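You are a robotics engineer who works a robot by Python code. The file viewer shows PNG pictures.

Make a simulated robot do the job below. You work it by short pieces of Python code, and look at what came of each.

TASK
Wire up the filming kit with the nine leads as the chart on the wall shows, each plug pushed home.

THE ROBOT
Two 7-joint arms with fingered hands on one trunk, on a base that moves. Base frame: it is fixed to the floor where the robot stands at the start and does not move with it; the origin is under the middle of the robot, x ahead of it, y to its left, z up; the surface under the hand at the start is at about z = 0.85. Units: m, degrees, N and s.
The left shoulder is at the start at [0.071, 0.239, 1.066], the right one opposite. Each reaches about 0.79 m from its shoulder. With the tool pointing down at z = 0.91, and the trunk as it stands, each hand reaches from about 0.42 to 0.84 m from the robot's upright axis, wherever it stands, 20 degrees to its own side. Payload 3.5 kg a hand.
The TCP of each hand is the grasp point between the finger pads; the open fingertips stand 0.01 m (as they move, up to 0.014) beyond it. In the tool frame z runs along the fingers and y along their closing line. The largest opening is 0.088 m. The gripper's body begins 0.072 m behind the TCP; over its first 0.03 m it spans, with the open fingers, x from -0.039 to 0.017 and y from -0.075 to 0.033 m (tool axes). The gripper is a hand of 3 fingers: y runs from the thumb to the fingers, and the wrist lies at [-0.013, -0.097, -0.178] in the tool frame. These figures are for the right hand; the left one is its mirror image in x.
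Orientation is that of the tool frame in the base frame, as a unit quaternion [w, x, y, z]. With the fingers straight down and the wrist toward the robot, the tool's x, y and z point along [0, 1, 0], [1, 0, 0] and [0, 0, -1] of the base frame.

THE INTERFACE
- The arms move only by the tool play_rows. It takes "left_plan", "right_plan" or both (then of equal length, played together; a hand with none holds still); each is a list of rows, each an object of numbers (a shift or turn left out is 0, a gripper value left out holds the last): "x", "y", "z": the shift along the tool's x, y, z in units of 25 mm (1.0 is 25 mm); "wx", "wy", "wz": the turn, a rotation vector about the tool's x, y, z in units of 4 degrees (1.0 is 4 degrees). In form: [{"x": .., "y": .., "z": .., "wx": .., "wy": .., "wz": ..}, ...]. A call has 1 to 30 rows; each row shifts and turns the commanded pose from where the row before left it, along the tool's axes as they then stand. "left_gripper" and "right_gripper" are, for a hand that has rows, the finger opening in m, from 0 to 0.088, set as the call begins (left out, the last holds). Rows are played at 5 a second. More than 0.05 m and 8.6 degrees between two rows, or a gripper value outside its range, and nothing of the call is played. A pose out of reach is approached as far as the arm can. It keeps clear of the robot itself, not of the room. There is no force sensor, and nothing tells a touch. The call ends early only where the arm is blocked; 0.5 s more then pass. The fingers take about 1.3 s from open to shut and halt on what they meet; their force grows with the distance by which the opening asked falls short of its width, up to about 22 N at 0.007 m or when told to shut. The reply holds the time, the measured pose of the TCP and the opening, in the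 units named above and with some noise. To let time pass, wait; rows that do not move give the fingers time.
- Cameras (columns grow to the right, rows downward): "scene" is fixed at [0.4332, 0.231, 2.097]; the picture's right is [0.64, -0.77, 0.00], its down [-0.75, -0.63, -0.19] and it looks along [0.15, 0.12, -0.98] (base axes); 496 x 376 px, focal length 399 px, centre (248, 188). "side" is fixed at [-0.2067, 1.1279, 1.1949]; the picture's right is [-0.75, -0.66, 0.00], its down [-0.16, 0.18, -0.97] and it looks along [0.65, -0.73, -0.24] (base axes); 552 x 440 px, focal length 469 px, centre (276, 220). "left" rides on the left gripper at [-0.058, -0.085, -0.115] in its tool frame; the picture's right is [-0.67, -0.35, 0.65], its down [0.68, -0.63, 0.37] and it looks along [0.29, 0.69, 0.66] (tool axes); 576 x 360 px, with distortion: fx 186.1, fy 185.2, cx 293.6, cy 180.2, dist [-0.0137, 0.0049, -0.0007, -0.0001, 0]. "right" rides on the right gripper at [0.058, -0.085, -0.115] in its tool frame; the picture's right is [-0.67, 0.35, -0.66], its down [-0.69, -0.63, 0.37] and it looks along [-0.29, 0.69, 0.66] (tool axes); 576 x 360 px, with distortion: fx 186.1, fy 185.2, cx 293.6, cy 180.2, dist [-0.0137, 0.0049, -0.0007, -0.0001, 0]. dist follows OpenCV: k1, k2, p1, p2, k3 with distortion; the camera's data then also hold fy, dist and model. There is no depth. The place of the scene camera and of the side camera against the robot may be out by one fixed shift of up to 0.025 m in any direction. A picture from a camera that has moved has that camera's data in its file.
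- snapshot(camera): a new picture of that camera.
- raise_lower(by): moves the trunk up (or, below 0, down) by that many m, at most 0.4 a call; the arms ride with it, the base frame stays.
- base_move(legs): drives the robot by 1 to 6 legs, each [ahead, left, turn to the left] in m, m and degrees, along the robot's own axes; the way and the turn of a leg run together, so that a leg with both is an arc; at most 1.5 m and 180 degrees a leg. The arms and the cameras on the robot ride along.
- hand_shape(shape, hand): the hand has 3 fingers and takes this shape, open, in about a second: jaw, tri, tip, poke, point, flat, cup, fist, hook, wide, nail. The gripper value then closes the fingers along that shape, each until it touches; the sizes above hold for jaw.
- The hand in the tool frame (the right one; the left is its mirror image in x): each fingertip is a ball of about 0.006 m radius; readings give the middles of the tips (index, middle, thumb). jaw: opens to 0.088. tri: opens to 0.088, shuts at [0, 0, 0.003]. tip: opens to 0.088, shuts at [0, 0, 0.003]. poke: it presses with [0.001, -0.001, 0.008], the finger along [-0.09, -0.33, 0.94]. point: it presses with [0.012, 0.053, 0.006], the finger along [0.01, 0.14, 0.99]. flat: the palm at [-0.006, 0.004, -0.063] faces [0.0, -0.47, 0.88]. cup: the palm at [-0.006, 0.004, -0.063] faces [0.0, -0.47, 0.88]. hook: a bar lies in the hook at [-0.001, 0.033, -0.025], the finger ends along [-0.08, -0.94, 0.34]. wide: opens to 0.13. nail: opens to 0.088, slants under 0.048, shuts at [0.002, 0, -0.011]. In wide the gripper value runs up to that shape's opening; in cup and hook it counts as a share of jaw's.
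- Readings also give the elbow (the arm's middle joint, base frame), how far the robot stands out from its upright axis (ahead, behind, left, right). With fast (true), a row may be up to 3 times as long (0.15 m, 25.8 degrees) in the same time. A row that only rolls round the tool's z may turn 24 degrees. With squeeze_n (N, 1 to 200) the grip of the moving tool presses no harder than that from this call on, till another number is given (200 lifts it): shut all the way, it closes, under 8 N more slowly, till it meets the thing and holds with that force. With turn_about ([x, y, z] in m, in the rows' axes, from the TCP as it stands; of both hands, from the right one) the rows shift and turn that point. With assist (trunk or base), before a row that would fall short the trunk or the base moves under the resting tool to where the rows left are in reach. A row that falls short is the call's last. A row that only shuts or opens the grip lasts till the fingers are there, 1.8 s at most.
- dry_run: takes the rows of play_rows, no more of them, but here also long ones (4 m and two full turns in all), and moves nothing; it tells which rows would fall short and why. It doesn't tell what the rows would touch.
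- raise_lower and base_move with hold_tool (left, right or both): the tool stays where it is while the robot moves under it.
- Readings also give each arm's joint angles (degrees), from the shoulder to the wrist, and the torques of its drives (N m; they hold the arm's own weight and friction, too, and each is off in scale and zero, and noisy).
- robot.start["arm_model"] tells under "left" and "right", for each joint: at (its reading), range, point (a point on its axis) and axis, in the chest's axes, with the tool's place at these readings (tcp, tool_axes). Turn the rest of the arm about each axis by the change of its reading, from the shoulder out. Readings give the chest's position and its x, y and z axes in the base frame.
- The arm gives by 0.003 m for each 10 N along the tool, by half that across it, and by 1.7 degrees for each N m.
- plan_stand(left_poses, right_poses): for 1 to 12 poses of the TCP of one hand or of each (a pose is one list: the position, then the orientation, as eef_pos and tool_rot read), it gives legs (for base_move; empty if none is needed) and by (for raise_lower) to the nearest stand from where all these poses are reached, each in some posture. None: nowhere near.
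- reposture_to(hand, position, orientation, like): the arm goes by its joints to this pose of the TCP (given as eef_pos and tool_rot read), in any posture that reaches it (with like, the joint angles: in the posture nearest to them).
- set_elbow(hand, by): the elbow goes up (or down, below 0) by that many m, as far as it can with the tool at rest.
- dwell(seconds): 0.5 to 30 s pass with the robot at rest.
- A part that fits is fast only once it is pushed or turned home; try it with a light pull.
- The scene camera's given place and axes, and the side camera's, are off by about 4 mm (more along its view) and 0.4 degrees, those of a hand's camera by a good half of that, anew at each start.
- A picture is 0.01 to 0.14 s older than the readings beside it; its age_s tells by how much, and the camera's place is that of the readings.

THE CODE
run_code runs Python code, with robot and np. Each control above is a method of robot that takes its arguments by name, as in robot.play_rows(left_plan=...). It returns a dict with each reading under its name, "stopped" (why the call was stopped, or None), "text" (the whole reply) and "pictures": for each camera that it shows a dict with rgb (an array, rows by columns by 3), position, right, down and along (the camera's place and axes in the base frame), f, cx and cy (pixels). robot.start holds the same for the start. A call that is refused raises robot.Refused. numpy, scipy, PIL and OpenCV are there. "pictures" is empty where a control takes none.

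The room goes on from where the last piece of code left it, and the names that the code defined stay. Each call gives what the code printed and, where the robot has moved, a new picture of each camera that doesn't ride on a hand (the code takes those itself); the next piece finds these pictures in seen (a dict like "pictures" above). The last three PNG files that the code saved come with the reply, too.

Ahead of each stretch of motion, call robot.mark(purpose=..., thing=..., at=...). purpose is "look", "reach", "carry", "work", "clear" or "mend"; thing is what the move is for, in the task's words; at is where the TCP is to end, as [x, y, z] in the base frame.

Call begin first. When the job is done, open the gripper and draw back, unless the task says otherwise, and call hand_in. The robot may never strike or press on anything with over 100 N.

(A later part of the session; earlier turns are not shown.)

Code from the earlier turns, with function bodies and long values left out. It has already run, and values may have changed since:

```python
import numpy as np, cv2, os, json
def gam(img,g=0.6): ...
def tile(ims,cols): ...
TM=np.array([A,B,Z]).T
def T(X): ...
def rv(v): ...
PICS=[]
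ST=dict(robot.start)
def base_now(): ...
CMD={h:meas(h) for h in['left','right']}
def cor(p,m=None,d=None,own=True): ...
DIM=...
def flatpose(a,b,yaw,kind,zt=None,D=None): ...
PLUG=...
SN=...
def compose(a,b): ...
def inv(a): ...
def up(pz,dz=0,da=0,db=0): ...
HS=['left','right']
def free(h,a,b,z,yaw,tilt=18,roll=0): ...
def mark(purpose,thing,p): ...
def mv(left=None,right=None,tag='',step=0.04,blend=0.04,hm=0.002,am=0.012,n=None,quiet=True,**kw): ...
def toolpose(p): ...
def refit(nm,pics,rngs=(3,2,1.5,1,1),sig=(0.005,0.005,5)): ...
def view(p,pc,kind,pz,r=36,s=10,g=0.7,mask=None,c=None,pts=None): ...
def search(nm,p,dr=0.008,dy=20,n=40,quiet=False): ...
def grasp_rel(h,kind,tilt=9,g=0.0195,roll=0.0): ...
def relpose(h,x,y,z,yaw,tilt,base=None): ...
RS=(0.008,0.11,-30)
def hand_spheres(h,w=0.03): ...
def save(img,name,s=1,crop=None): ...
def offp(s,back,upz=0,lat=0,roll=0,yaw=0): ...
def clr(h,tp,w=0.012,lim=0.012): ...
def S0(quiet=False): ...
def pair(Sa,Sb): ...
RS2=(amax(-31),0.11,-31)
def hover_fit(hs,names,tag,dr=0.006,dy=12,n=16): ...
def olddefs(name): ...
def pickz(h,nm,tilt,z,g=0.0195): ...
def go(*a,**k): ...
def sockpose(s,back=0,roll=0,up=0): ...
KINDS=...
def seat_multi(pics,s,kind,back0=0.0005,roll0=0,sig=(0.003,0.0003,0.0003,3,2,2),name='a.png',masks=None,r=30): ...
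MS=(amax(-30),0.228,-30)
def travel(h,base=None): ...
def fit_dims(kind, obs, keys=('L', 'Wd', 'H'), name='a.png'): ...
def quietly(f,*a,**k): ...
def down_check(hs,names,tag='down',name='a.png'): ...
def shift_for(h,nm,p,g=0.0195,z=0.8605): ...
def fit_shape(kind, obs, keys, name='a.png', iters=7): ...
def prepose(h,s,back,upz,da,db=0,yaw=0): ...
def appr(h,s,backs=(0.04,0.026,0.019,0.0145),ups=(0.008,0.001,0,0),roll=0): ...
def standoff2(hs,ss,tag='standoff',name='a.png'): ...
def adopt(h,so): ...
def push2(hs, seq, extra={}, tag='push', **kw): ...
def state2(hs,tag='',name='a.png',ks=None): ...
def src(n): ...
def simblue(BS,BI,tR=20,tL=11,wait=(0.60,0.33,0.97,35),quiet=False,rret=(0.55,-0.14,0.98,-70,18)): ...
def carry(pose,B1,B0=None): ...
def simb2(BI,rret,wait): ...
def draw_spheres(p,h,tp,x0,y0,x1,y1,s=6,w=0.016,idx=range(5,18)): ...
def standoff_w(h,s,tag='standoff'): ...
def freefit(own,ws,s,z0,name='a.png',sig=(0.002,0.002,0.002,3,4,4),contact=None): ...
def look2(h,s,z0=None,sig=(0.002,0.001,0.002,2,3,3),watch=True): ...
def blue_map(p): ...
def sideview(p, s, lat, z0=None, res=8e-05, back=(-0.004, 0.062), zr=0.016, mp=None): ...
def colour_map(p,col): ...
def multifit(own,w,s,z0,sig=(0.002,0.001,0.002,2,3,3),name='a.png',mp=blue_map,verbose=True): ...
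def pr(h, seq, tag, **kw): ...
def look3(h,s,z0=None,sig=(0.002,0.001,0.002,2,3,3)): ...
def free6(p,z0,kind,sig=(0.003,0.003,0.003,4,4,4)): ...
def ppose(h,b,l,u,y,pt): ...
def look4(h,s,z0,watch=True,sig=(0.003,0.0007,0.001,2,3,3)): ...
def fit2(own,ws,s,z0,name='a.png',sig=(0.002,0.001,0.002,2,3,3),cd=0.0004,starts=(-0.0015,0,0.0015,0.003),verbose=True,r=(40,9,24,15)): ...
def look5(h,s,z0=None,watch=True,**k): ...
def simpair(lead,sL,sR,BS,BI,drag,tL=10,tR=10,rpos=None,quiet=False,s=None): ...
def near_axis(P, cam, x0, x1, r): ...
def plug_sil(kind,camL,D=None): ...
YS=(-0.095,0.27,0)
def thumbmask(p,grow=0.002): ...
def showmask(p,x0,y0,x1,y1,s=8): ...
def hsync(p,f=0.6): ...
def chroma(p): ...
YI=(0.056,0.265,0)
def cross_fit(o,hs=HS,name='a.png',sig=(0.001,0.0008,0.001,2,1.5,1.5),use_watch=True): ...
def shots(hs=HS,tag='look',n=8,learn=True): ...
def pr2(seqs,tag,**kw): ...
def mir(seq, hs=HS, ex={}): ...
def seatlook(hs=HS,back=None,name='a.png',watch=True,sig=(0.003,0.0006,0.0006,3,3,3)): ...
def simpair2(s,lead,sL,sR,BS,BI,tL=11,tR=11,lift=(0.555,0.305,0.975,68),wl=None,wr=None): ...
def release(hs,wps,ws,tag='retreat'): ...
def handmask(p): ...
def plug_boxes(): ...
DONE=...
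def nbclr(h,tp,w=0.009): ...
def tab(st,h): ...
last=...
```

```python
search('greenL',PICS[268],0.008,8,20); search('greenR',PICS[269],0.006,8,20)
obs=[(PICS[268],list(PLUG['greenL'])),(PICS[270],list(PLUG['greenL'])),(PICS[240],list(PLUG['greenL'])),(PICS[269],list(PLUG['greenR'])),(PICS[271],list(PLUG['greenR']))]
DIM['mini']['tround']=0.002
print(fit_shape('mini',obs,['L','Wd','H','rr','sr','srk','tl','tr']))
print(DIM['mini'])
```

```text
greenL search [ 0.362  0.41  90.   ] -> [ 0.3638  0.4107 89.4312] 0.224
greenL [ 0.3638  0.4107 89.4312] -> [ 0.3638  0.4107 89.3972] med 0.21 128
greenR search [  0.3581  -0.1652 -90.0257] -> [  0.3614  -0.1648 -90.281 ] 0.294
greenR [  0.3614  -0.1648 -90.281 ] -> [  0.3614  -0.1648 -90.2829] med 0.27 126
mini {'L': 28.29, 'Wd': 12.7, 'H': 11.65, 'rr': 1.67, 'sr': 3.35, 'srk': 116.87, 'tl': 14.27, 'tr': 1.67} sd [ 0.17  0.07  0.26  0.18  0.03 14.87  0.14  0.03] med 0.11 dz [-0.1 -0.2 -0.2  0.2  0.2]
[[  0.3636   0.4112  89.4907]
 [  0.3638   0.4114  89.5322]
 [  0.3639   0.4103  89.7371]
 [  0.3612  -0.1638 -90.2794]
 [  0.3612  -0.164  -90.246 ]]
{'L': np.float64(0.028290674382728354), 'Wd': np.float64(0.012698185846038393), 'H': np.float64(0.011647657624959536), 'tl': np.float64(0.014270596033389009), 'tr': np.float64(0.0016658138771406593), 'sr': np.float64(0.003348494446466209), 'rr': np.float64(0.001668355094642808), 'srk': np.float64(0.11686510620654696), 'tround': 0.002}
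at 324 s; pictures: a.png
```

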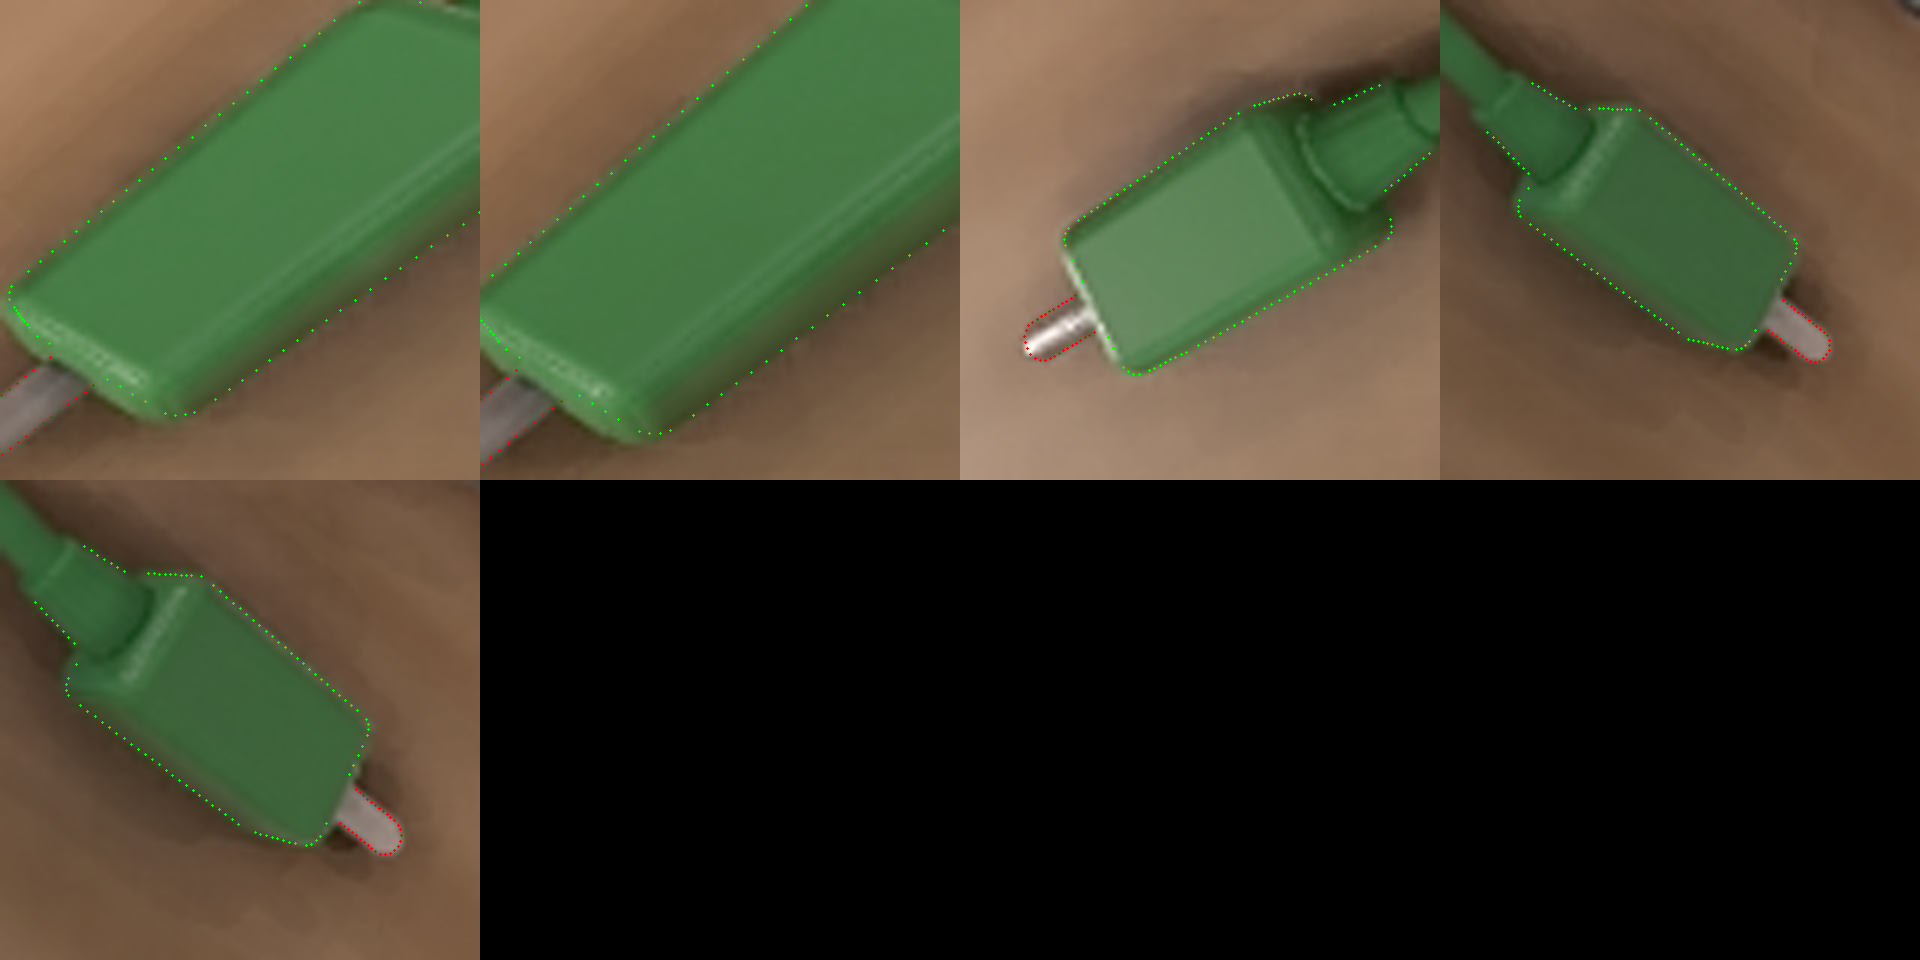

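```python
src('find_edges')
def chroma(p):
    q=dict(p); im=p['rgb'].astype(np.float32)+6; c=im/im.sum(2,keepdims=True); q['rgb']=np.clip(128+(c-1/3)*700,1,255).astype(np.float32)
    for k in list(q):
        if k.startswith('_') or k in('lab','lg','log'): q.pop(k)
    return q
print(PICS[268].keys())
```

```text
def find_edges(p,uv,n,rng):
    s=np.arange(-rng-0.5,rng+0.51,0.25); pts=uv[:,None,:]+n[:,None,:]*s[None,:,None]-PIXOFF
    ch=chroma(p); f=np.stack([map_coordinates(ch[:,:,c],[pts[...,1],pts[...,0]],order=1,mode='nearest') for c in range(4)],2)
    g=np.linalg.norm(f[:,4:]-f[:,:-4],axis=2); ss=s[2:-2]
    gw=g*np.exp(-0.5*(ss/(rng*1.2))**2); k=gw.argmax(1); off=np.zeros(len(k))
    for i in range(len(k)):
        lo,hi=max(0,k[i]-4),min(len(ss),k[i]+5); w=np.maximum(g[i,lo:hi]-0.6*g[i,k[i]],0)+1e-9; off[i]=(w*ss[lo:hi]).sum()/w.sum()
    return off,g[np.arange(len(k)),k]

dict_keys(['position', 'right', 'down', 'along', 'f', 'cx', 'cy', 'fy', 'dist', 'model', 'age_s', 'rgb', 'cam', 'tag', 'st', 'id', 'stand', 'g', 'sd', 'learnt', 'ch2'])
at 324 s; pictures: none, as the robot has not moved
```

```python
src('src')
try: src('olddefs')
except Exception as e: print(e)
try:
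    for d in olddefs('chroma'): print(d)
except Exception as e: print('ERR',e)
```

```text
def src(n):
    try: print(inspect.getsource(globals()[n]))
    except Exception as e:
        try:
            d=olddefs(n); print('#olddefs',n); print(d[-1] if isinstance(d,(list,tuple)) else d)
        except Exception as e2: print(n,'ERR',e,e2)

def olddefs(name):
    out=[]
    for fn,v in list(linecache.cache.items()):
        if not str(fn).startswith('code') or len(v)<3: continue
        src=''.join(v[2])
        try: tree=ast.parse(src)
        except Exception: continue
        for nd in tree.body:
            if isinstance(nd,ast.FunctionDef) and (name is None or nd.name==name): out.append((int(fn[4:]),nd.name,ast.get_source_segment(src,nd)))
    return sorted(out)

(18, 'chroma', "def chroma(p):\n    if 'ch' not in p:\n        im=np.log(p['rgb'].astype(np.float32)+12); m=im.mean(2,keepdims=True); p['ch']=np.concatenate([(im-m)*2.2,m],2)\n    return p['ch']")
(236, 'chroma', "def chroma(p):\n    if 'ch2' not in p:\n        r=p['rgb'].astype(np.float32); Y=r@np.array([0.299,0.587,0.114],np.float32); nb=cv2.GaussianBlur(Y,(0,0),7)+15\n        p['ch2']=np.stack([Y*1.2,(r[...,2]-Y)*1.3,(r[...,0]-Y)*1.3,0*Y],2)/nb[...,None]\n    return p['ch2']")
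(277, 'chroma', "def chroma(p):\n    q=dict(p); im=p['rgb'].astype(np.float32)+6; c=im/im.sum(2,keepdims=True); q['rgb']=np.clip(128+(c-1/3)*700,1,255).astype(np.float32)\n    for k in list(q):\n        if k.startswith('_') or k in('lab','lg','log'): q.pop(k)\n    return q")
at 324 s; pictures: none, as the robot has not moved
```

```python
exec(olddefs('chroma')[1][2],globals())
def chroma(p):
    if 'ch2' not in p:
        r=p['rgb'].astype(np.float32); Y=r@np.array([0.299,0.587,0.114],np.float32); nb=cv2.GaussianBlur(Y,(0,0),7)+15
        p['ch2']=np.stack([Y*1.2,(r[...,2]-Y)*1.3,(r[...,0]-Y)*1.3,0*Y],2)/nb[...,None]
    return p['ch2']
def colour_only(p):
    q=dict(p); r=p['rgb'].astype(np.float32)+8; c=r/r.sum(2,keepdims=True); q['ch2']=np.concatenate([c*5,0*c[...,:1]],2); return q
DIM['mini'].update(L=0.0297,Wd=0.0126,H=0.011,rr=0.0022,tl=0.0138)
obs=[(colour_only(PICS[i]),x) for i,x in((268,[0.3636,0.4122,89.5]),(270,[0.3638,0.4124,89.5]),(240,[0.3639,0.4113,89.7]),(242,[0.3639,0.4113,89.7]),(269,[0.3612,-0.1648,-90.3]),(271,[0.3612,-0.165,-90.3]))]
print(fit_shape('mini',obs,['L','Wd','H','rr','sr','srk','tl','tr']))
save(tile([view(p,cor(p),'mini',flatpose(*x,'mini'),62,5) for p,x in zip([q for q,_ in obs],fit_shape('mini',obs,['L','Wd','H','rr','sr','srk','tl','tr']))],3),'a.png')
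```

```text
mini {'L': 29.78, 'Wd': 12.48, 'H': 12.65, 'rr': 2.44, 'sr': 3.35, 'srk': 108.37, 'tl': 13.5, 'tr': 1.74} sd [ 0.13  0.05  0.21  0.14  0.03 12.73  0.1   0.03] med 0.12 dz [ 0.1  0.3 -0.6 -0.9  0.7  0.5]
[[  0.3634   0.4127  89.4236]
 [  0.3635   0.413   89.3761]
 [  0.3638   0.4112  89.7843]
 [  0.3642   0.4112  89.3739]
 [  0.3608  -0.1636 -90.4259]
 [  0.3608  -0.164  -90.3299]]
mini {'L': 29.86, 'Wd': 12.46, 'H': 12.92, 'rr': 2.58, 'sr': 3.34, 'srk': 108.57, 'tl': 13.42, 'tr': 1.73} sd [ 0.13  0.05  0.22  0.14  0.03 12.72  0.11  0.03] med 0.12 dz [ 0.   0.3 -0.6 -0.9  0.7  0.5]
at 324 s; pictures: a.png
```

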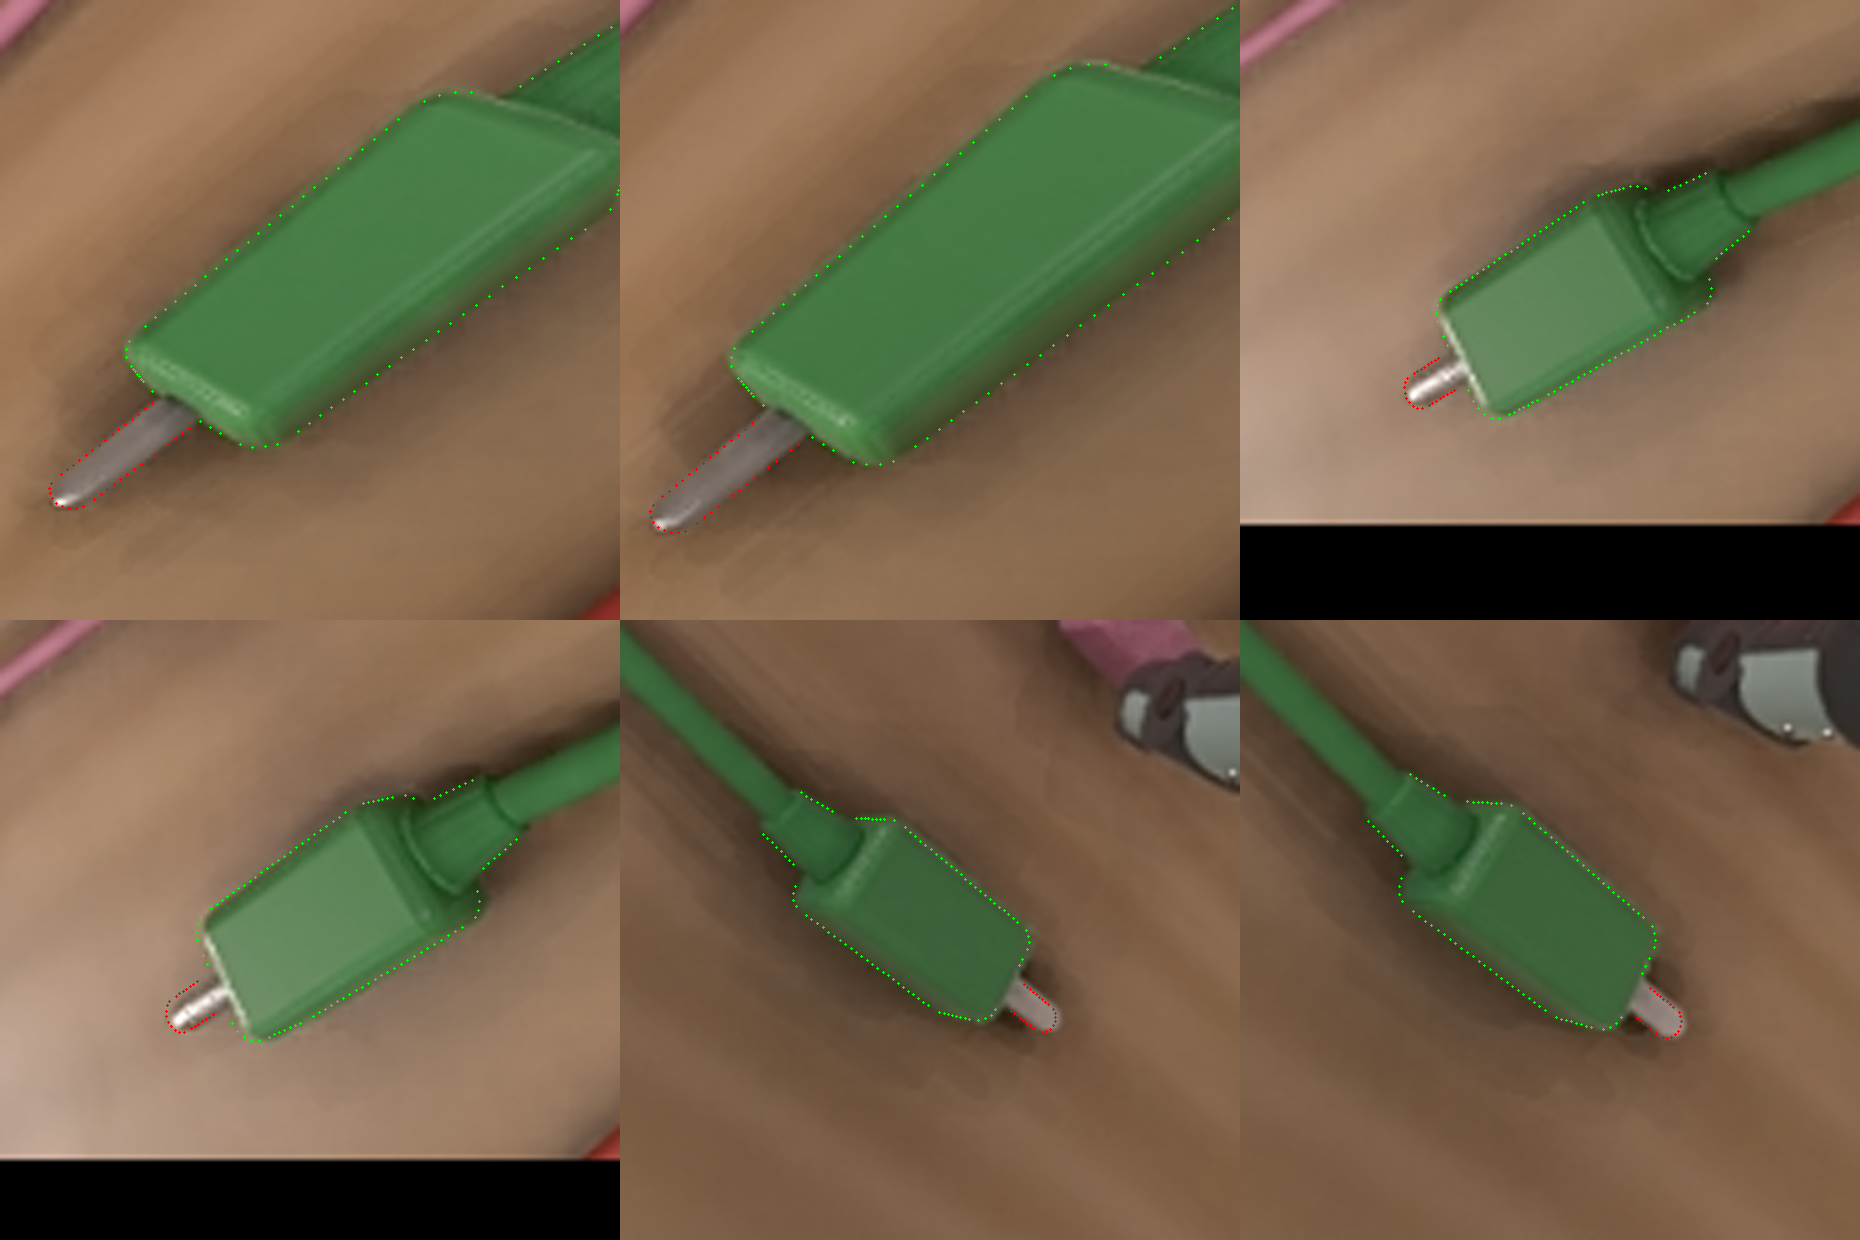

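```python
DIM['mini'].update(L=0.0297,Wd=0.0127,H=0.0125,rr=0.0024,tl=0.0139,tr=0.00175,sr=0.00328,srk=0.125); DIM['mini0']=dict(DIM['mini'],notip=1)
PLUG['greenL']=[0.3637,0.412,89.5]; PLUG['greenR']=[0.361,-0.1645,-90.3]
refit('greenL',[PICS[268],PICS[270]]); refit('greenR',[PICS[269],PICS[271]])
def retreat_wps(h,end,back=0.02,dz=0.035): return [up(CMD[h],0.012,-0.002),up(CMD[h],dz,-back),end]
GS=(-0.168,0.245,0); GI=(0.056,0.265,0)
s=S0()
endL=relpose('left',0.55,0.19,0.97,60,11); endR=relpose('right',0.55,-0.30,0.97,-55,11)
s.move(retreat_wps('left',endL),retreat_wps('right',endR),'retreat',w=0.017)
s.go(*GS)
gs={h:pickz(h,'green'+h[0].upper(),11,0.861,g=0.0205) for h in HS}
s.move(*[[up(gs[h],0.04),gs[h]] for h in HS],'pick',w=0.022)
s.move([up(gs['left'],0.04),relpose('left',0.555,0.22,0.975,65,11,GS)],[up(gs['right'],0.04),relpose('right',0.555,-0.27,0.975,-65,11,GS)],'lift',w=0.008); s.go(*GI)
iL=inv(grasp_rel('left','mini',11,g=0.02)); iR=inv(grasp_rel('right','mini',11,g=0.02)); pre_=lambda ih,sk,back,u,roll=0:compose(offp(sk,back,u,0,roll),inv(ih))
s.move([free('left',0.70,0.30,0.935,0,11)],[pre_(iR,'mix SOUND',0.055,0.025),pre_(iR,'mix SOUND',0.02,0),pre_(iR,'mix SOUND',-0.002,0)],'insR')
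s1=s.copy()
s.move([relpose('left',0.58,-0.03,0.985,10,11,GI)],[up(s.t['right'],0.035,-0.02),relpose('right',0.52,-0.27,0.99,-30,11,GI)],'retreatR')
s.go(*RS)
s.move([pre_(iL,'rec OUT',0.055,0.025,-4),pre_(iL,'rec OUT',0.02,0,-4),pre_(iL,'rec OUT',-0.002,0,-4)],None,'insL')
```

```text
greenL [ 0.3637  0.412  89.5   ] -> [ 0.3635  0.4126 89.5511] med 0.15 264
greenR [  0.361   -0.1645 -90.3   ] -> [  0.3611  -0.1643 -90.2938] med 0.08 244
retreat | arms apart 78
   l lim 18(j5) q4 65 sv 0.073 hand 11 mid2/mon arm 42 wrist/lampp q [139  86 -89 119 115 -81  55] el [0.35 0.93 1.12]
   r lim 27(j5) q4 66 sv 0.076 hand 11 mid2/sup arm 72 flange/sup q [114 101 -66 114 124 -81  29] el [ 0.29 -0.04  1.07]
base[-0.168  0.245  0.    -0.08 ] | arms apart 332
   l lim 25(j4) q4 119 sv 0.109 hand 130 idx3/table arm 116 shoulder/table q [139  86 -89 119 115 -81  55] el [0.13 0.71 1.12]
   r lim 30(j4) q4 114 sv 0.096 hand 130 idx3/table arm 40 elbow/rwall q [114 101 -66 114 124 -81  29] el [ 0.07 -0.26  1.07]
pick | arms apart 323
   l lim 16(j4) q4 120 sv 0.107 hand 21 idx3/table arm 91 flange/table q [ 139   69 -103  128  100  -93  114] el [0.19 0.64 1.13]
   r lim 18(j4) q4 115 sv 0.090 hand 21 idx3/table arm 26 elbow/rwall q [103 111 -76 126  94 -75  65] el [ 0.02 -0.27  1.06]
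lift | arms apart 323
   l lim 17(j4) q4 117 sv 0.110 hand 40 idx3/table arm 109 flange/table q [140  89 -90 117 115 -83  56] el [0.11 0.71 1.12]
   r lim 19(j4) q4 116 sv 0.090 hand 40 idx3/table arm 26 elbow/rwall q [117  95 -65 116 118 -90  50] el [ 0.1  -0.25  1.08]
base[ 0.056  0.265  0.    -0.08 ] | arms apart 331
   l lim 27(j4) q4 117 sv 0.111 hand 132 mid3/sup arm 102 shoulder/table q [140  89 -90 117 115 -83  56] el [0.34 0.73 1.12]
   r lim 28(j4) q4 116 sv 0.097 hand 106 mid3/lens arm 55 elbow/rwall q [117  95 -65 116 118 -90  50] el [ 0.32 -0.23  1.08]
insR | arms apart 89
   l lim 23(j5) q4 75 sv 0.081 hand 48 mid/sup arm 91 ua3/table q [120  52 -74  75 141 -78 -23] el [0.48 0.6  1.06]
   r lim 25(j5) q4 65 sv 0.076 hand 2 mid3/mix arm 32 wrist/lens q [106  54 -58  65 139 -90 -32] el [ 0.48 -0.09  1.01]
retreatR | arms apart 77
   l lim 23(j5) q4 76 sv 0.082 hand 54 mid/sup arm 92 ua3/table q [133  51 -79  87 133 -70   3] el [0.46 0.58 1.12]
   r lim 22(j5) q4 68 sv 0.078 hand 12 mid2/mix arm 49 flange2/lens q [109 101 -55 112 142 -84   4] el [ 0.29 -0.24  1.07]
base[  0.008   0.11  -30.     -0.08 ] | arms apart 160
   l lim 31(j5) q4 87 sv 0.088 hand 108 mid/mic arm 74 shoulder/table q [133  51 -79  87 133 -70   3] el [0.52 0.18 1.12]
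   r lim 22(j5) q4 112 sv 0.089 hand -38 palm2/rwall arm -149 elbow/rwall q [109 101 -55 112 142 -84   4] el [-0.04 -0.45  1.07]
insL | arms apart 177
   l lim 32(j5) q4 52 sv 0.058 hand 3 mid3/rec arm 14 flange2/lens q [115  51 -77  52 132 -67 -22] el [0.55 0.19 1.04]
at 324 s; pictures: none, as the robot has not moved
```

```python
for i in (75,101,110,113):
    st=PICS[i]['st']; tp=toolpose(PICS[i]); print(i,np.round(st['right_joint angles']),'el',np.round(T(np.array(st['right_elbow'])),3),'tcp',np.round(T(tp[0]),3),'axes',np.round((TM.T@tp[1]).T,2).tolist(),'chest',np.round(T(np.array(st['chest position'])),3),'L',np.round(st['left_joint angles']))
import ast,linecache
for fn,v in sorted([(int(k[4:]),v) for k,v in linecache.cache.items() if str(k).startswith('code') and len(v)>=3]):
    t=''.join(v[2])
    if 'class Sim' in t: last=t
print(last[last.index('class Sim'):][:3500])
```

```text
75 [ 166.   36.  -84.   74.  140. -121.   79.] el [ 0.178 -0.227  1.239] tcp [ 0.459 -0.106  1.17 ] axes [[0.08, 0.9, -0.42], [1.0, -0.08, -0.0], [-0.04, -0.42, -0.91]] chest [0.085 0.068 0.973] L [112.  64. -72.  89. 115. -66.   2.]
101 [ 152.   29.  -92.   88.  132. -124.  112.] el [ 0.223 -0.239  1.187] tcp [ 0.474 -0.141  0.999] axes [[0.39, 0.78, -0.5], [0.89, -0.45, 0.0], [-0.22, -0.45, -0.87]] chest [0.077 0.063 0.979] L [117.  82. -70.  94. 133. -78.  -6.]
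110 [ 151.   29.  -92.   88.  132. -124.  112.] el [ 0.226 -0.243  1.185] tcp [ 0.47  -0.142  1.001] axes [[0.39, 0.78, -0.49], [0.89, -0.45, 0.0], [-0.22, -0.44, -0.87]] chest [0.076 0.065 0.981] L [109.  45. -64.  46. 123. -68. -28.]
113 [ 153.   30.  -92.   88.  133. -125.  112.] el [ 0.235 -0.115  1.183] tcp [ 0.482 -0.006  1.002] axes [[0.37, 0.79, -0.5], [0.91, -0.43, 0.0], [-0.21, -0.45, -0.87]] chest [0.087 0.189 0.973] L [109.  33. -55.  50. 123. -45. -23.]
class Sim' in t: last=t
print(last[last.index('class Sim'):][:3500])
at 324 s; pictures: none, as the robot has not moved
```

```python
for k,v in sorted([(int(k[4:]),v) for k,v in linecache.cache.items() if str(k).startswith('code') and len(v)>=3],key=lambda t:t[0]):
    t=''.join(v[2])
    try: tree=ast.parse(t)
    except Exception: continue
    for nd in tree.body:
        if isinstance(nd,ast.ClassDef) and nd.name=='Sim': lastsim=(k,ast.get_source_segment(t,nd))
print(lastsim[0]); print(lastsim[1])
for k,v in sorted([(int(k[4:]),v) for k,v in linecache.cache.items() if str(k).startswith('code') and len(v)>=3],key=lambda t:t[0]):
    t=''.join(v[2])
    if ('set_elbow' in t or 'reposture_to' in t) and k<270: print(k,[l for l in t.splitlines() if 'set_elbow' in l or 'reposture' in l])
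```

```text
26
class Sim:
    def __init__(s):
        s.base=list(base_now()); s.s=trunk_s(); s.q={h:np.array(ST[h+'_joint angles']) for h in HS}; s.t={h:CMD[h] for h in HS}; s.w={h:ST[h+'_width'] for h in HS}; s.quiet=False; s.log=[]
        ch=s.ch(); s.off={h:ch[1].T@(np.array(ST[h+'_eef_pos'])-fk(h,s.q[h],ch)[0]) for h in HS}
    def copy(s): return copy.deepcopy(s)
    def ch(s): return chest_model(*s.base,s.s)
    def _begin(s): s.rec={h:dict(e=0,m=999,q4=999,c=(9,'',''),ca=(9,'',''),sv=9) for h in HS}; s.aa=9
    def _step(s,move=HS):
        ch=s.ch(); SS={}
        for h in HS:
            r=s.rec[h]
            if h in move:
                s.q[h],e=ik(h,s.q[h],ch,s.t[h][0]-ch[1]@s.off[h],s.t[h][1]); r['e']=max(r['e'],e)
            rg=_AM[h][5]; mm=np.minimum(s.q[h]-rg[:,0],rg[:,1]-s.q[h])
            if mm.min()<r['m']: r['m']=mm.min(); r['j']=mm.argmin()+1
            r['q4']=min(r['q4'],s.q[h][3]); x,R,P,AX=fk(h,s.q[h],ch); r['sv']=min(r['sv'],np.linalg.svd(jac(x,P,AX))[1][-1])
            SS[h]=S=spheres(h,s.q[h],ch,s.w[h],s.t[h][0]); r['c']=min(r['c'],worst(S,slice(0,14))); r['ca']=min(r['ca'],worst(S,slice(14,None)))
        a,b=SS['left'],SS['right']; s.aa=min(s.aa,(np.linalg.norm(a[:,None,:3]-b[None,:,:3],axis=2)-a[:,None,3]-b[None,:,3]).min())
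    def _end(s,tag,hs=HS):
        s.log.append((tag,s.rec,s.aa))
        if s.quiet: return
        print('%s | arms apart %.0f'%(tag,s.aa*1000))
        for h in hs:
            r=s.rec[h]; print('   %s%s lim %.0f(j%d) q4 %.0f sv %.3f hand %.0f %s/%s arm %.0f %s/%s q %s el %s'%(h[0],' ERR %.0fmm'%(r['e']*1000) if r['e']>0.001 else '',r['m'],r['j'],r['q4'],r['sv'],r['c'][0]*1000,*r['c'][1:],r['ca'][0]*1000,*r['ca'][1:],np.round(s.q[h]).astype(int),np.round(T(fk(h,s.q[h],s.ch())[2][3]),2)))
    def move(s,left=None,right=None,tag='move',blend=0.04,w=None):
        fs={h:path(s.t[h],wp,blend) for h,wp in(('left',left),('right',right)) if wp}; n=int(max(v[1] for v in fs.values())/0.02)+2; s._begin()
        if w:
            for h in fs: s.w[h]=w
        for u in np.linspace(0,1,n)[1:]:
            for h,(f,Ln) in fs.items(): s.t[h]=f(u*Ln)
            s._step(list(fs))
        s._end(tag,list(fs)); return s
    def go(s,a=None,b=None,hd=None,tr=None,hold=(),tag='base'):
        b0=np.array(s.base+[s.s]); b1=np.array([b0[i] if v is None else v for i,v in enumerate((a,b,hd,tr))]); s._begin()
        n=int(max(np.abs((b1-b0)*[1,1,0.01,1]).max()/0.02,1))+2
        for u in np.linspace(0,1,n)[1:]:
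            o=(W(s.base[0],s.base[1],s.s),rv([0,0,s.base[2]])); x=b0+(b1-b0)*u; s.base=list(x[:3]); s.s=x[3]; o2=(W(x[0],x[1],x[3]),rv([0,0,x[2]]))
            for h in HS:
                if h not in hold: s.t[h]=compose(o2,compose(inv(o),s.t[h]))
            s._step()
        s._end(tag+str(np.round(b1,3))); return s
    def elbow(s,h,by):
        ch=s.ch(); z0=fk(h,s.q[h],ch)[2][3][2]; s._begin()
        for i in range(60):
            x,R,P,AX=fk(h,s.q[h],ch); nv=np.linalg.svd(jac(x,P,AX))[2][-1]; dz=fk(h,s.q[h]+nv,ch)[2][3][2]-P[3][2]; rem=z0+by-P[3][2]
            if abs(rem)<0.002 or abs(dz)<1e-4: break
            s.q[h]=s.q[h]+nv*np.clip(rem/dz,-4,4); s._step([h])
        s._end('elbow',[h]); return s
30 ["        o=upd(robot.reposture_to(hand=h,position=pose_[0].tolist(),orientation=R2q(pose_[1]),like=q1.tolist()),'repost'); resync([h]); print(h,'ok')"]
at 324 s; pictures: none, as the robot has not moved
```

```python
GS=(-0.168,0.262,0); GI=(0.056,0.265,0)
s=S0()
endL=relpose('left',0.55,0.17,0.97,60,11); endR=relpose('right',0.55,-0.30,0.97,-55,11)
s.move(retreat_wps('left',endL),retreat_wps('right',endR),'retreat',w=0.017)
s.go(*GS)
gs={h:pickz(h,'green'+h[0].upper(),11,0.861,g=0.0205) for h in HS}
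s.move(*[[up(gs[h],0.04),gs[h]] for h in HS],'pick',w=0.022)
s.move([up(gs['left'],0.04),relpose('left',0.555,0.22,0.975,65,11,GS)],[up(gs['right'],0.04),relpose('right',0.555,-0.27,0.975,-65,11,GS)],'lift',w=0.008); s.go(*GI)
s.move([free('left',0.70,0.30,0.935,0,11)],[pre_(iR,'mix SOUND',0.055,0.025),pre_(iR,'mix SOUND',0.02,0),pre_(iR,'mix SOUND',-0.002,0)],'insR')
s1=s.copy()
for (x,y,z,yaw,tl) in((0.53,0.0,1.0,-86,30),(0.55,-0.03,1.0,-75,25),(0.56,-0.02,0.99,-86,20)):
    s=s1.copy(); print('---',x,y,z,yaw,tl)
    s.move([relpose('left',0.64,0.19,0.975,25,11,GI)],[up(s.t['right'],0.035,-0.02),relpose('right',x,y,z,yaw,tl,GI)],'retreatR')
    s.go(*RS)
    s.move([pre_(iL,'rec OUT',0.055,0.025,-4),pre_(iL,'rec OUT',0.02,0,-4),pre_(iL,'rec OUT',-0.002,0,-4)],None,'insL')
```

```text
retreat | arms apart 78
   l lim 18(j5) q4 65 sv 0.073 hand 11 mid2/mon arm 42 wrist/lampp q [140  83 -90 118 114 -80  58] el [0.36 0.91 1.13]
   r lim 27(j5) q4 66 sv 0.076 hand 11 mid2/sup arm 72 flange/sup q [114 101 -66 114 124 -81  29] el [ 0.29 -0.04  1.07]
base[-0.168  0.262  0.    -0.08 ] | arms apart 331
   l lim 26(j4) q4 118 sv 0.108 hand 130 idx3/table arm 116 shoulder/table q [140  83 -90 118 114 -80  58] el [0.14 0.71 1.13]
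   r lim 30(j4) q4 114 sv 0.096 hand 130 idx3/table arm 57 elbow/rwall q [114 101 -66 114 124 -81  29] el [ 0.07 -0.24  1.07]
pick | arms apart 315
   l lim 18(j4) q4 119 sv 0.109 hand 21 idx3/table arm 91 flange/table q [ 141   65 -104  126  101  -91  116] el [0.2  0.64 1.14]
   r lim 20(j4) q4 115 sv 0.091 hand 21 idx3/table arm 42 elbow/rwall q [102 113 -76 124  95 -72  61] el [ 0.01 -0.26  1.06]
lift | arms apart 316
   l lim 19(j4) q4 117 sv 0.110 hand 40 idx3/table arm 109 flange/table q [141  89 -92 117 115 -82  56] el [0.11 0.73 1.12]
   r lim 21(j4) q4 116 sv 0.091 hand 41 idx3/table arm 42 elbow/rwall q [117  95 -65 116 118 -90  50] el [ 0.1  -0.23  1.08]
base[ 0.056  0.265  0.    -0.08 ] | arms apart 331
   l lim 27(j4) q4 117 sv 0.110 hand 132 mid3/sup arm 102 shoulder/table q [141  89 -92 117 115 -82  56] el [0.34 0.73 1.12]
   r lim 28(j4) q4 116 sv 0.097 hand 106 mid3/lens arm 70 elbow/rwall q [117  95 -65 116 118 -90  50] el [ 0.32 -0.23  1.08]
insR | arms apart 89
   l lim 22(j5) q4 75 sv 0.081 hand 48 mid/sup arm 92 ua3/table q [121  52 -75  75 142 -77 -24] el [0.48 0.6  1.07]
   r lim 25(j5) q4 65 sv 0.076 hand 2 mid3/mix arm 32 wrist/lens q [106  54 -58  65 139 -90 -32] el [ 0.48 -0.09  1.01]
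--- 0.53 0.0 1.0 -86 30
retreatR | arms apart 91
   l lim 22(j5) q4 76 sv 0.082 hand 48 mid/sup arm 93 ua3/table q [124  76 -79  87 138 -76  -7] el [0.4  0.7  1.09]
   r lim 11(j1) q4 68 sv 0.078 hand 12 mid2/mix arm 49 flange2/lens q [ 159   33 -101   92  134 -115  106] el [0.4  0.06 1.21]
base[  0.008   0.11  -30.     -0.08 ] | arms apart 119
   l lim 26(j5) q4 87 sv 0.091 hand 60 mid/sup arm 71 shoulder/table q [124  76 -79  87 138 -76  -7] el [0.53 0.31 1.09]
   r lim 11(j1) q4 92 sv 0.111 hand 146 idx3/mic arm 58 elbow/rwall q [ 159   33 -101   92  134 -115  106] el [ 0.21 -0.24  1.21]
insL | arms apart 104
   l lim 28(j5) q4 52 sv 0.058 hand 3 mid3/rec arm 14 flange2/lens q [115  51 -77  52 132 -67 -22] el [0.55 0.19 1.04]
--- 0.55 -0.03 1.0 -75 25
retreatR | arms apart 92
   l lim 22(j5) q4 76 sv 0.082 hand 48 mid/sup arm 93 ua3/table q [124  76 -79  87 138 -76  -7] el [0.4  0.7  1.09]
   r lim 19(j1) q4 68 sv 0.078 hand 12 mid2/mix arm 49 flange2/lens q [ 151   46  -93  101  122 -108   95] el [ 0.42 -0.    1.19]
base[  0.008   0.11  -30.     -0.08 ] | arms apart 147
   l lim 26(j5) q4 87 sv 0.091 hand 60 mid/sup arm 71 shoulder/table q [124  76 -79  87 138 -76  -7] el [0.53 0.31 1.09]
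   r lim 19(j1) q4 101 sv 0.118 hand 134 idx3/mic arm -11 elbow/rwall q [ 151   46  -93  101  122 -108   95] el [ 0.19 -0.31  1.19]
insL | arms apart 131
   l lim 28(j5) q4 52 sv 0.058 hand 3 mid3/rec arm 14 flange2/lens q [115  51 -77  52 132 -67 -22] el [0.55 0.19 1.04]
--- 0.56 -0.02 0.99 -86 20
retreatR | arms apart 91
   l lim 22(j5) q4 76 sv 0.082 hand 48 mid/sup arm 93 ua3/table q [124  76 -79  87 138 -76  -7] el [0.4  0.7  1.09]
   r lim 18(j1) q4 68 sv 0.078 hand 12 mid2/mix arm 49 flange2/lens q [ 152   42  -96   95  125 -109  104] el [0.43 0.02 1.19]
base[  0.008   0.11  -30.     -0.08 ] | arms apart 135
   l lim 26(j5) q4 87 sv 0.091 hand 60 mid/sup arm 71 shoulder/table q [124  76 -79  87 138 -76  -7] el [0.53 0.31 1.09]
   r lim 18(j1) q4 95 sv 0.112 hand 118 idx3/mic arm 5 elbow/rwall q [ 152   42  -96   95  125 -109  104] el [ 0.2  -0.29  1.19]
insL | arms apart 121
   l lim 28(j5) q4 52 sv 0.058 hand 3 mid3/rec arm 14 flange2/lens q [115  51 -77  52 132 -67 -22] el [0.55 0.19 1.04]
at 324 s; pictures: none, as the robot has not moved
```

```python
mark('clear','the pink lead',endL[0])
release(HS,{'left':retreat_wps('left',endL),'right':retreat_wps('right',endR)},{'left':0.0175,'right':0.0175})
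o=shots(tag='pink released')
save(tile([cv2.resize(gam(o[h]),None,fx=1.6,fy=1.6) for h in HS],2),'b.png')
for s_,k in(('mon POWER','dc'),('sup 19V','dc')):
    print(s_); seat_multi([o['left'],o['right']],s_,k,name='a.png' if s_[0]=='m' else 'c.png')
```

```text
check | arms apart 78
   l lim 18(j5) q4 65 sv 0.073 hand 11 mid2/mon arm 42 wrist/lampp q [140  83 -90 118 114 -80  58] el [0.36 0.91 1.13]
   r lim 27(j5) q4 66 sv 0.076 hand 11 mid2/sup arm 72 flange/sup q [114 101 -66 114 124 -81  29] el [ 0.29 -0.04  1.07]
  retreat left at [0.6037 0.6353 0.9712] err mm [-0.2 -1.7  1.2] deg [ 0.01 -0.16 -0.07] w 0.0177
  retreat right at [0.6044 0.1666 0.9693] err mm [-0.4 -0.4 -0.7] deg [0.17 0.14 0.29] w 0.0156
 fix 288 left pink released {'sup': 14, 'mon': 14} med 0.08 max 0.23 [-0.5  1.  -0.9] [-0.11  0.    0.02] sd 0.36
 fix 289 right pink released {'cam': 14, 'sup': 22, 'mon': 10} med 0.14 max 0.55 [ 0.8 -0.9  0.2] [0.11 0.03 0.02] sd 0.31
 tool minus cmd [-0.8  -0.11  0.7 ] [-0.04 -0.23 -0.22]
 tool minus cmd [-0.3  -1.    0.19] [0.2  0.11 0.31]
mon POWER
 in socket frame: face [ 0.   0.3 -0.1] tip [ 9.1  0.  -0. ] mm, turn(roll,pitch,yaw) [ 1.7 -0.3 -1.8]
  med 0.08 n 86 sd 0.78
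sup 19V
 in socket frame: face [-0.5  0.2  0.2] tip [8.6 0.2 0.2] mm, turn(roll,pitch,yaw) [-0.7  0.3  0.1]
  med 0.15 n 186 sd 0.19
at 328 s; pictures: scene, side, b.png, a.png, c.png
```

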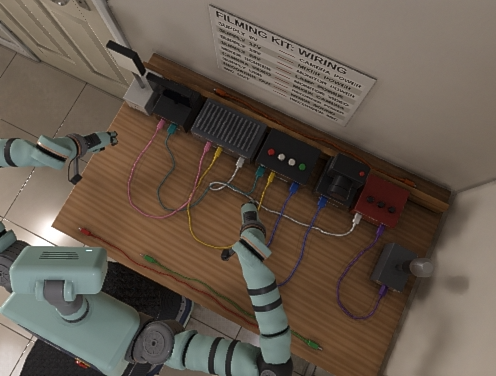

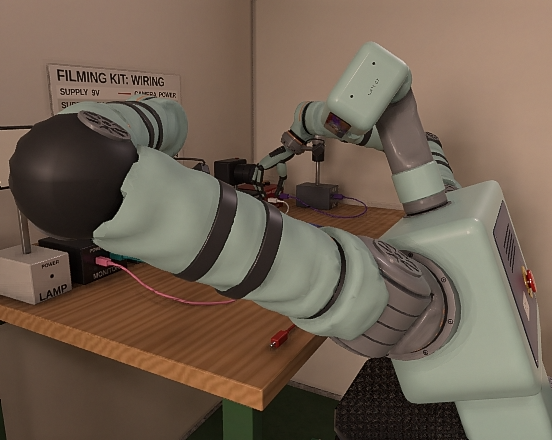

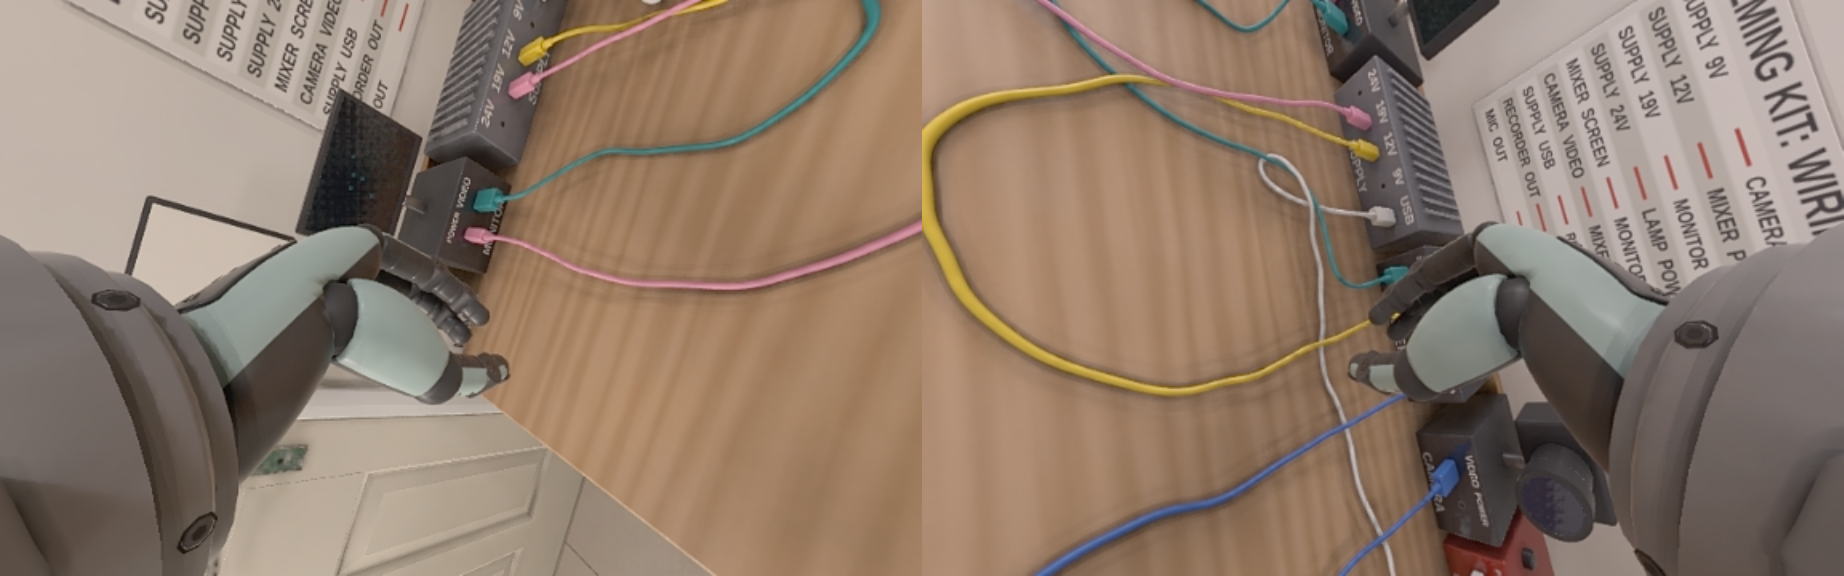

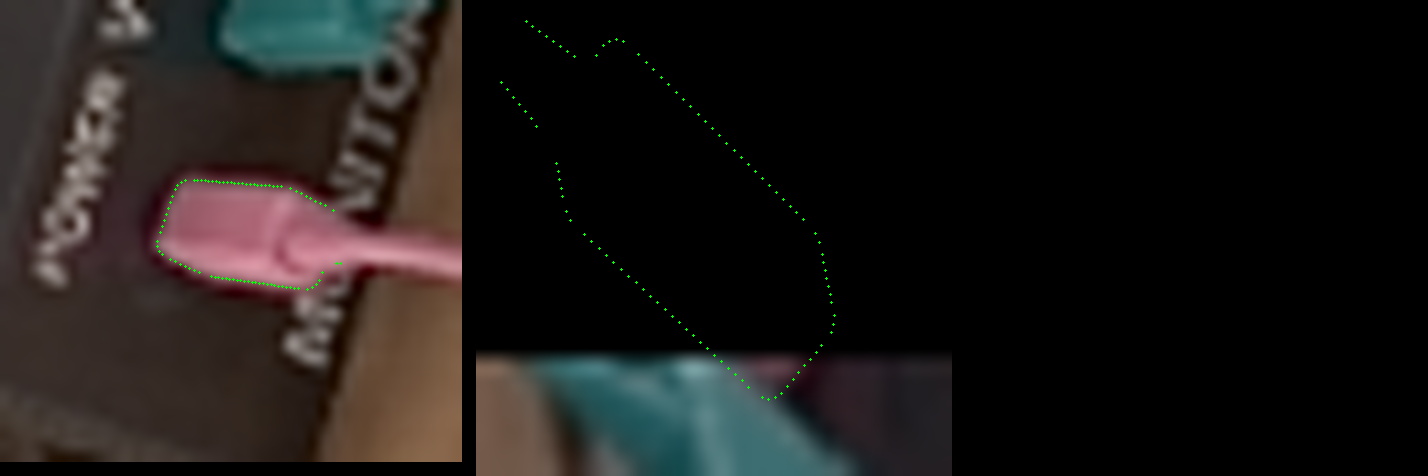

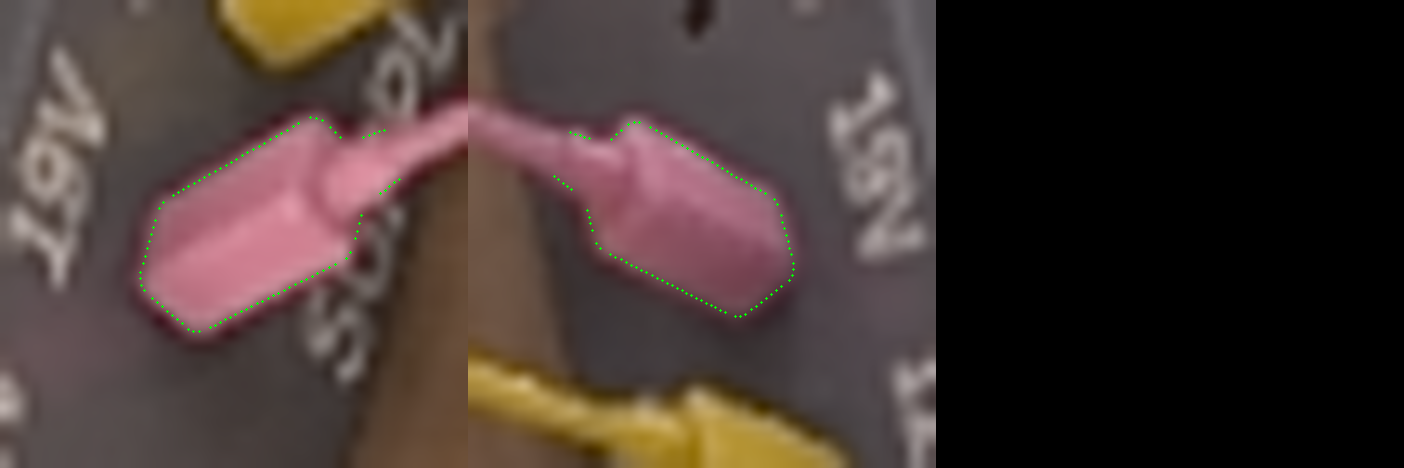

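```python
hl=pickz('left','greenL',11,0.878,g=0.0205); hr=pickz('right','greenR',11,0.878,g=0.0205)
mark('reach','the plugs of the green lead (RECORDER OUT to MIXER SOUND)',hl[0])
go(*GS); print(base_now())
mv([up(hl,0.03),hl],[up(hr,0.03),hr],'hover green',quiet=False,left_gripper=0.021,right_gripper=0.022)
hv=hover_fit(HS,['greenL','greenR'],'hover green',0.003,5,8)
```

```text
legs [[-0.222, -0.204, -0.1]]
(np.float64(-0.16315943736058655), np.float64(0.2608641945537502), -0.1999999999999993)
check | arms apart 318
   l lim 18(j4) q4 120 sv 0.107 hand 38 idx3/table arm 108 flange/table q [ 145   66 -106  126  103  -91  114] el [0.19 0.64 1.15]
   r lim 21(j4) q4 115 sv 0.092 hand 38 idx3/table arm 39 elbow/rwall q [105 113 -76 123  98 -76  61] el [ 0.02 -0.26  1.06]
  hover green left at [0.3653 0.3937 0.8766] err mm [ 0.5  2.2 -1.4] deg [0.24 0.41 0.01] w 0.0197
  hover green right at [ 0.3624 -0.1429  0.8784] err mm [-0.3  0.4  0.4] deg [-0.14 -0.14  0.24] w 0.0193
 fix 290 left hover green {'sup': 22, 'mon': 9} med 0.08 max 0.30 [ 0.2 -0.5 -0. ] [-0.03 -0.    0.03] sd 0.54
 tool minus cmd [ 0.17  1.37 -1.16] [ 0.16  0.22 -0.04]
greenL search [ 0.3635  0.4126 89.5511] -> [ 0.3629  0.4112 90.4062] 0.329
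greenL [ 0.3629  0.4112 90.4062] -> [ 0.3629  0.4112 90.3467] med 0.11 58
 fix 291 right hover green {'cam': 14, 'rec': 19} med 0.06 max 0.77 [-0.9 -1.1  1.2] [ 0.04 -0.08 -0.02] sd 0.55
 tool minus cmd [0.57 1.65 0.6 ] [-0.12 -0.27  0.17]
greenR search [  0.3611  -0.1643 -90.2938] -> [  0.3611  -0.1636 -91.0345] 0.315
greenR [  0.3611  -0.1636 -91.0345] -> [  0.361   -0.1636 -91.1491] med 0.08 53
at 332 s; pictures: scene, side, a.png
```

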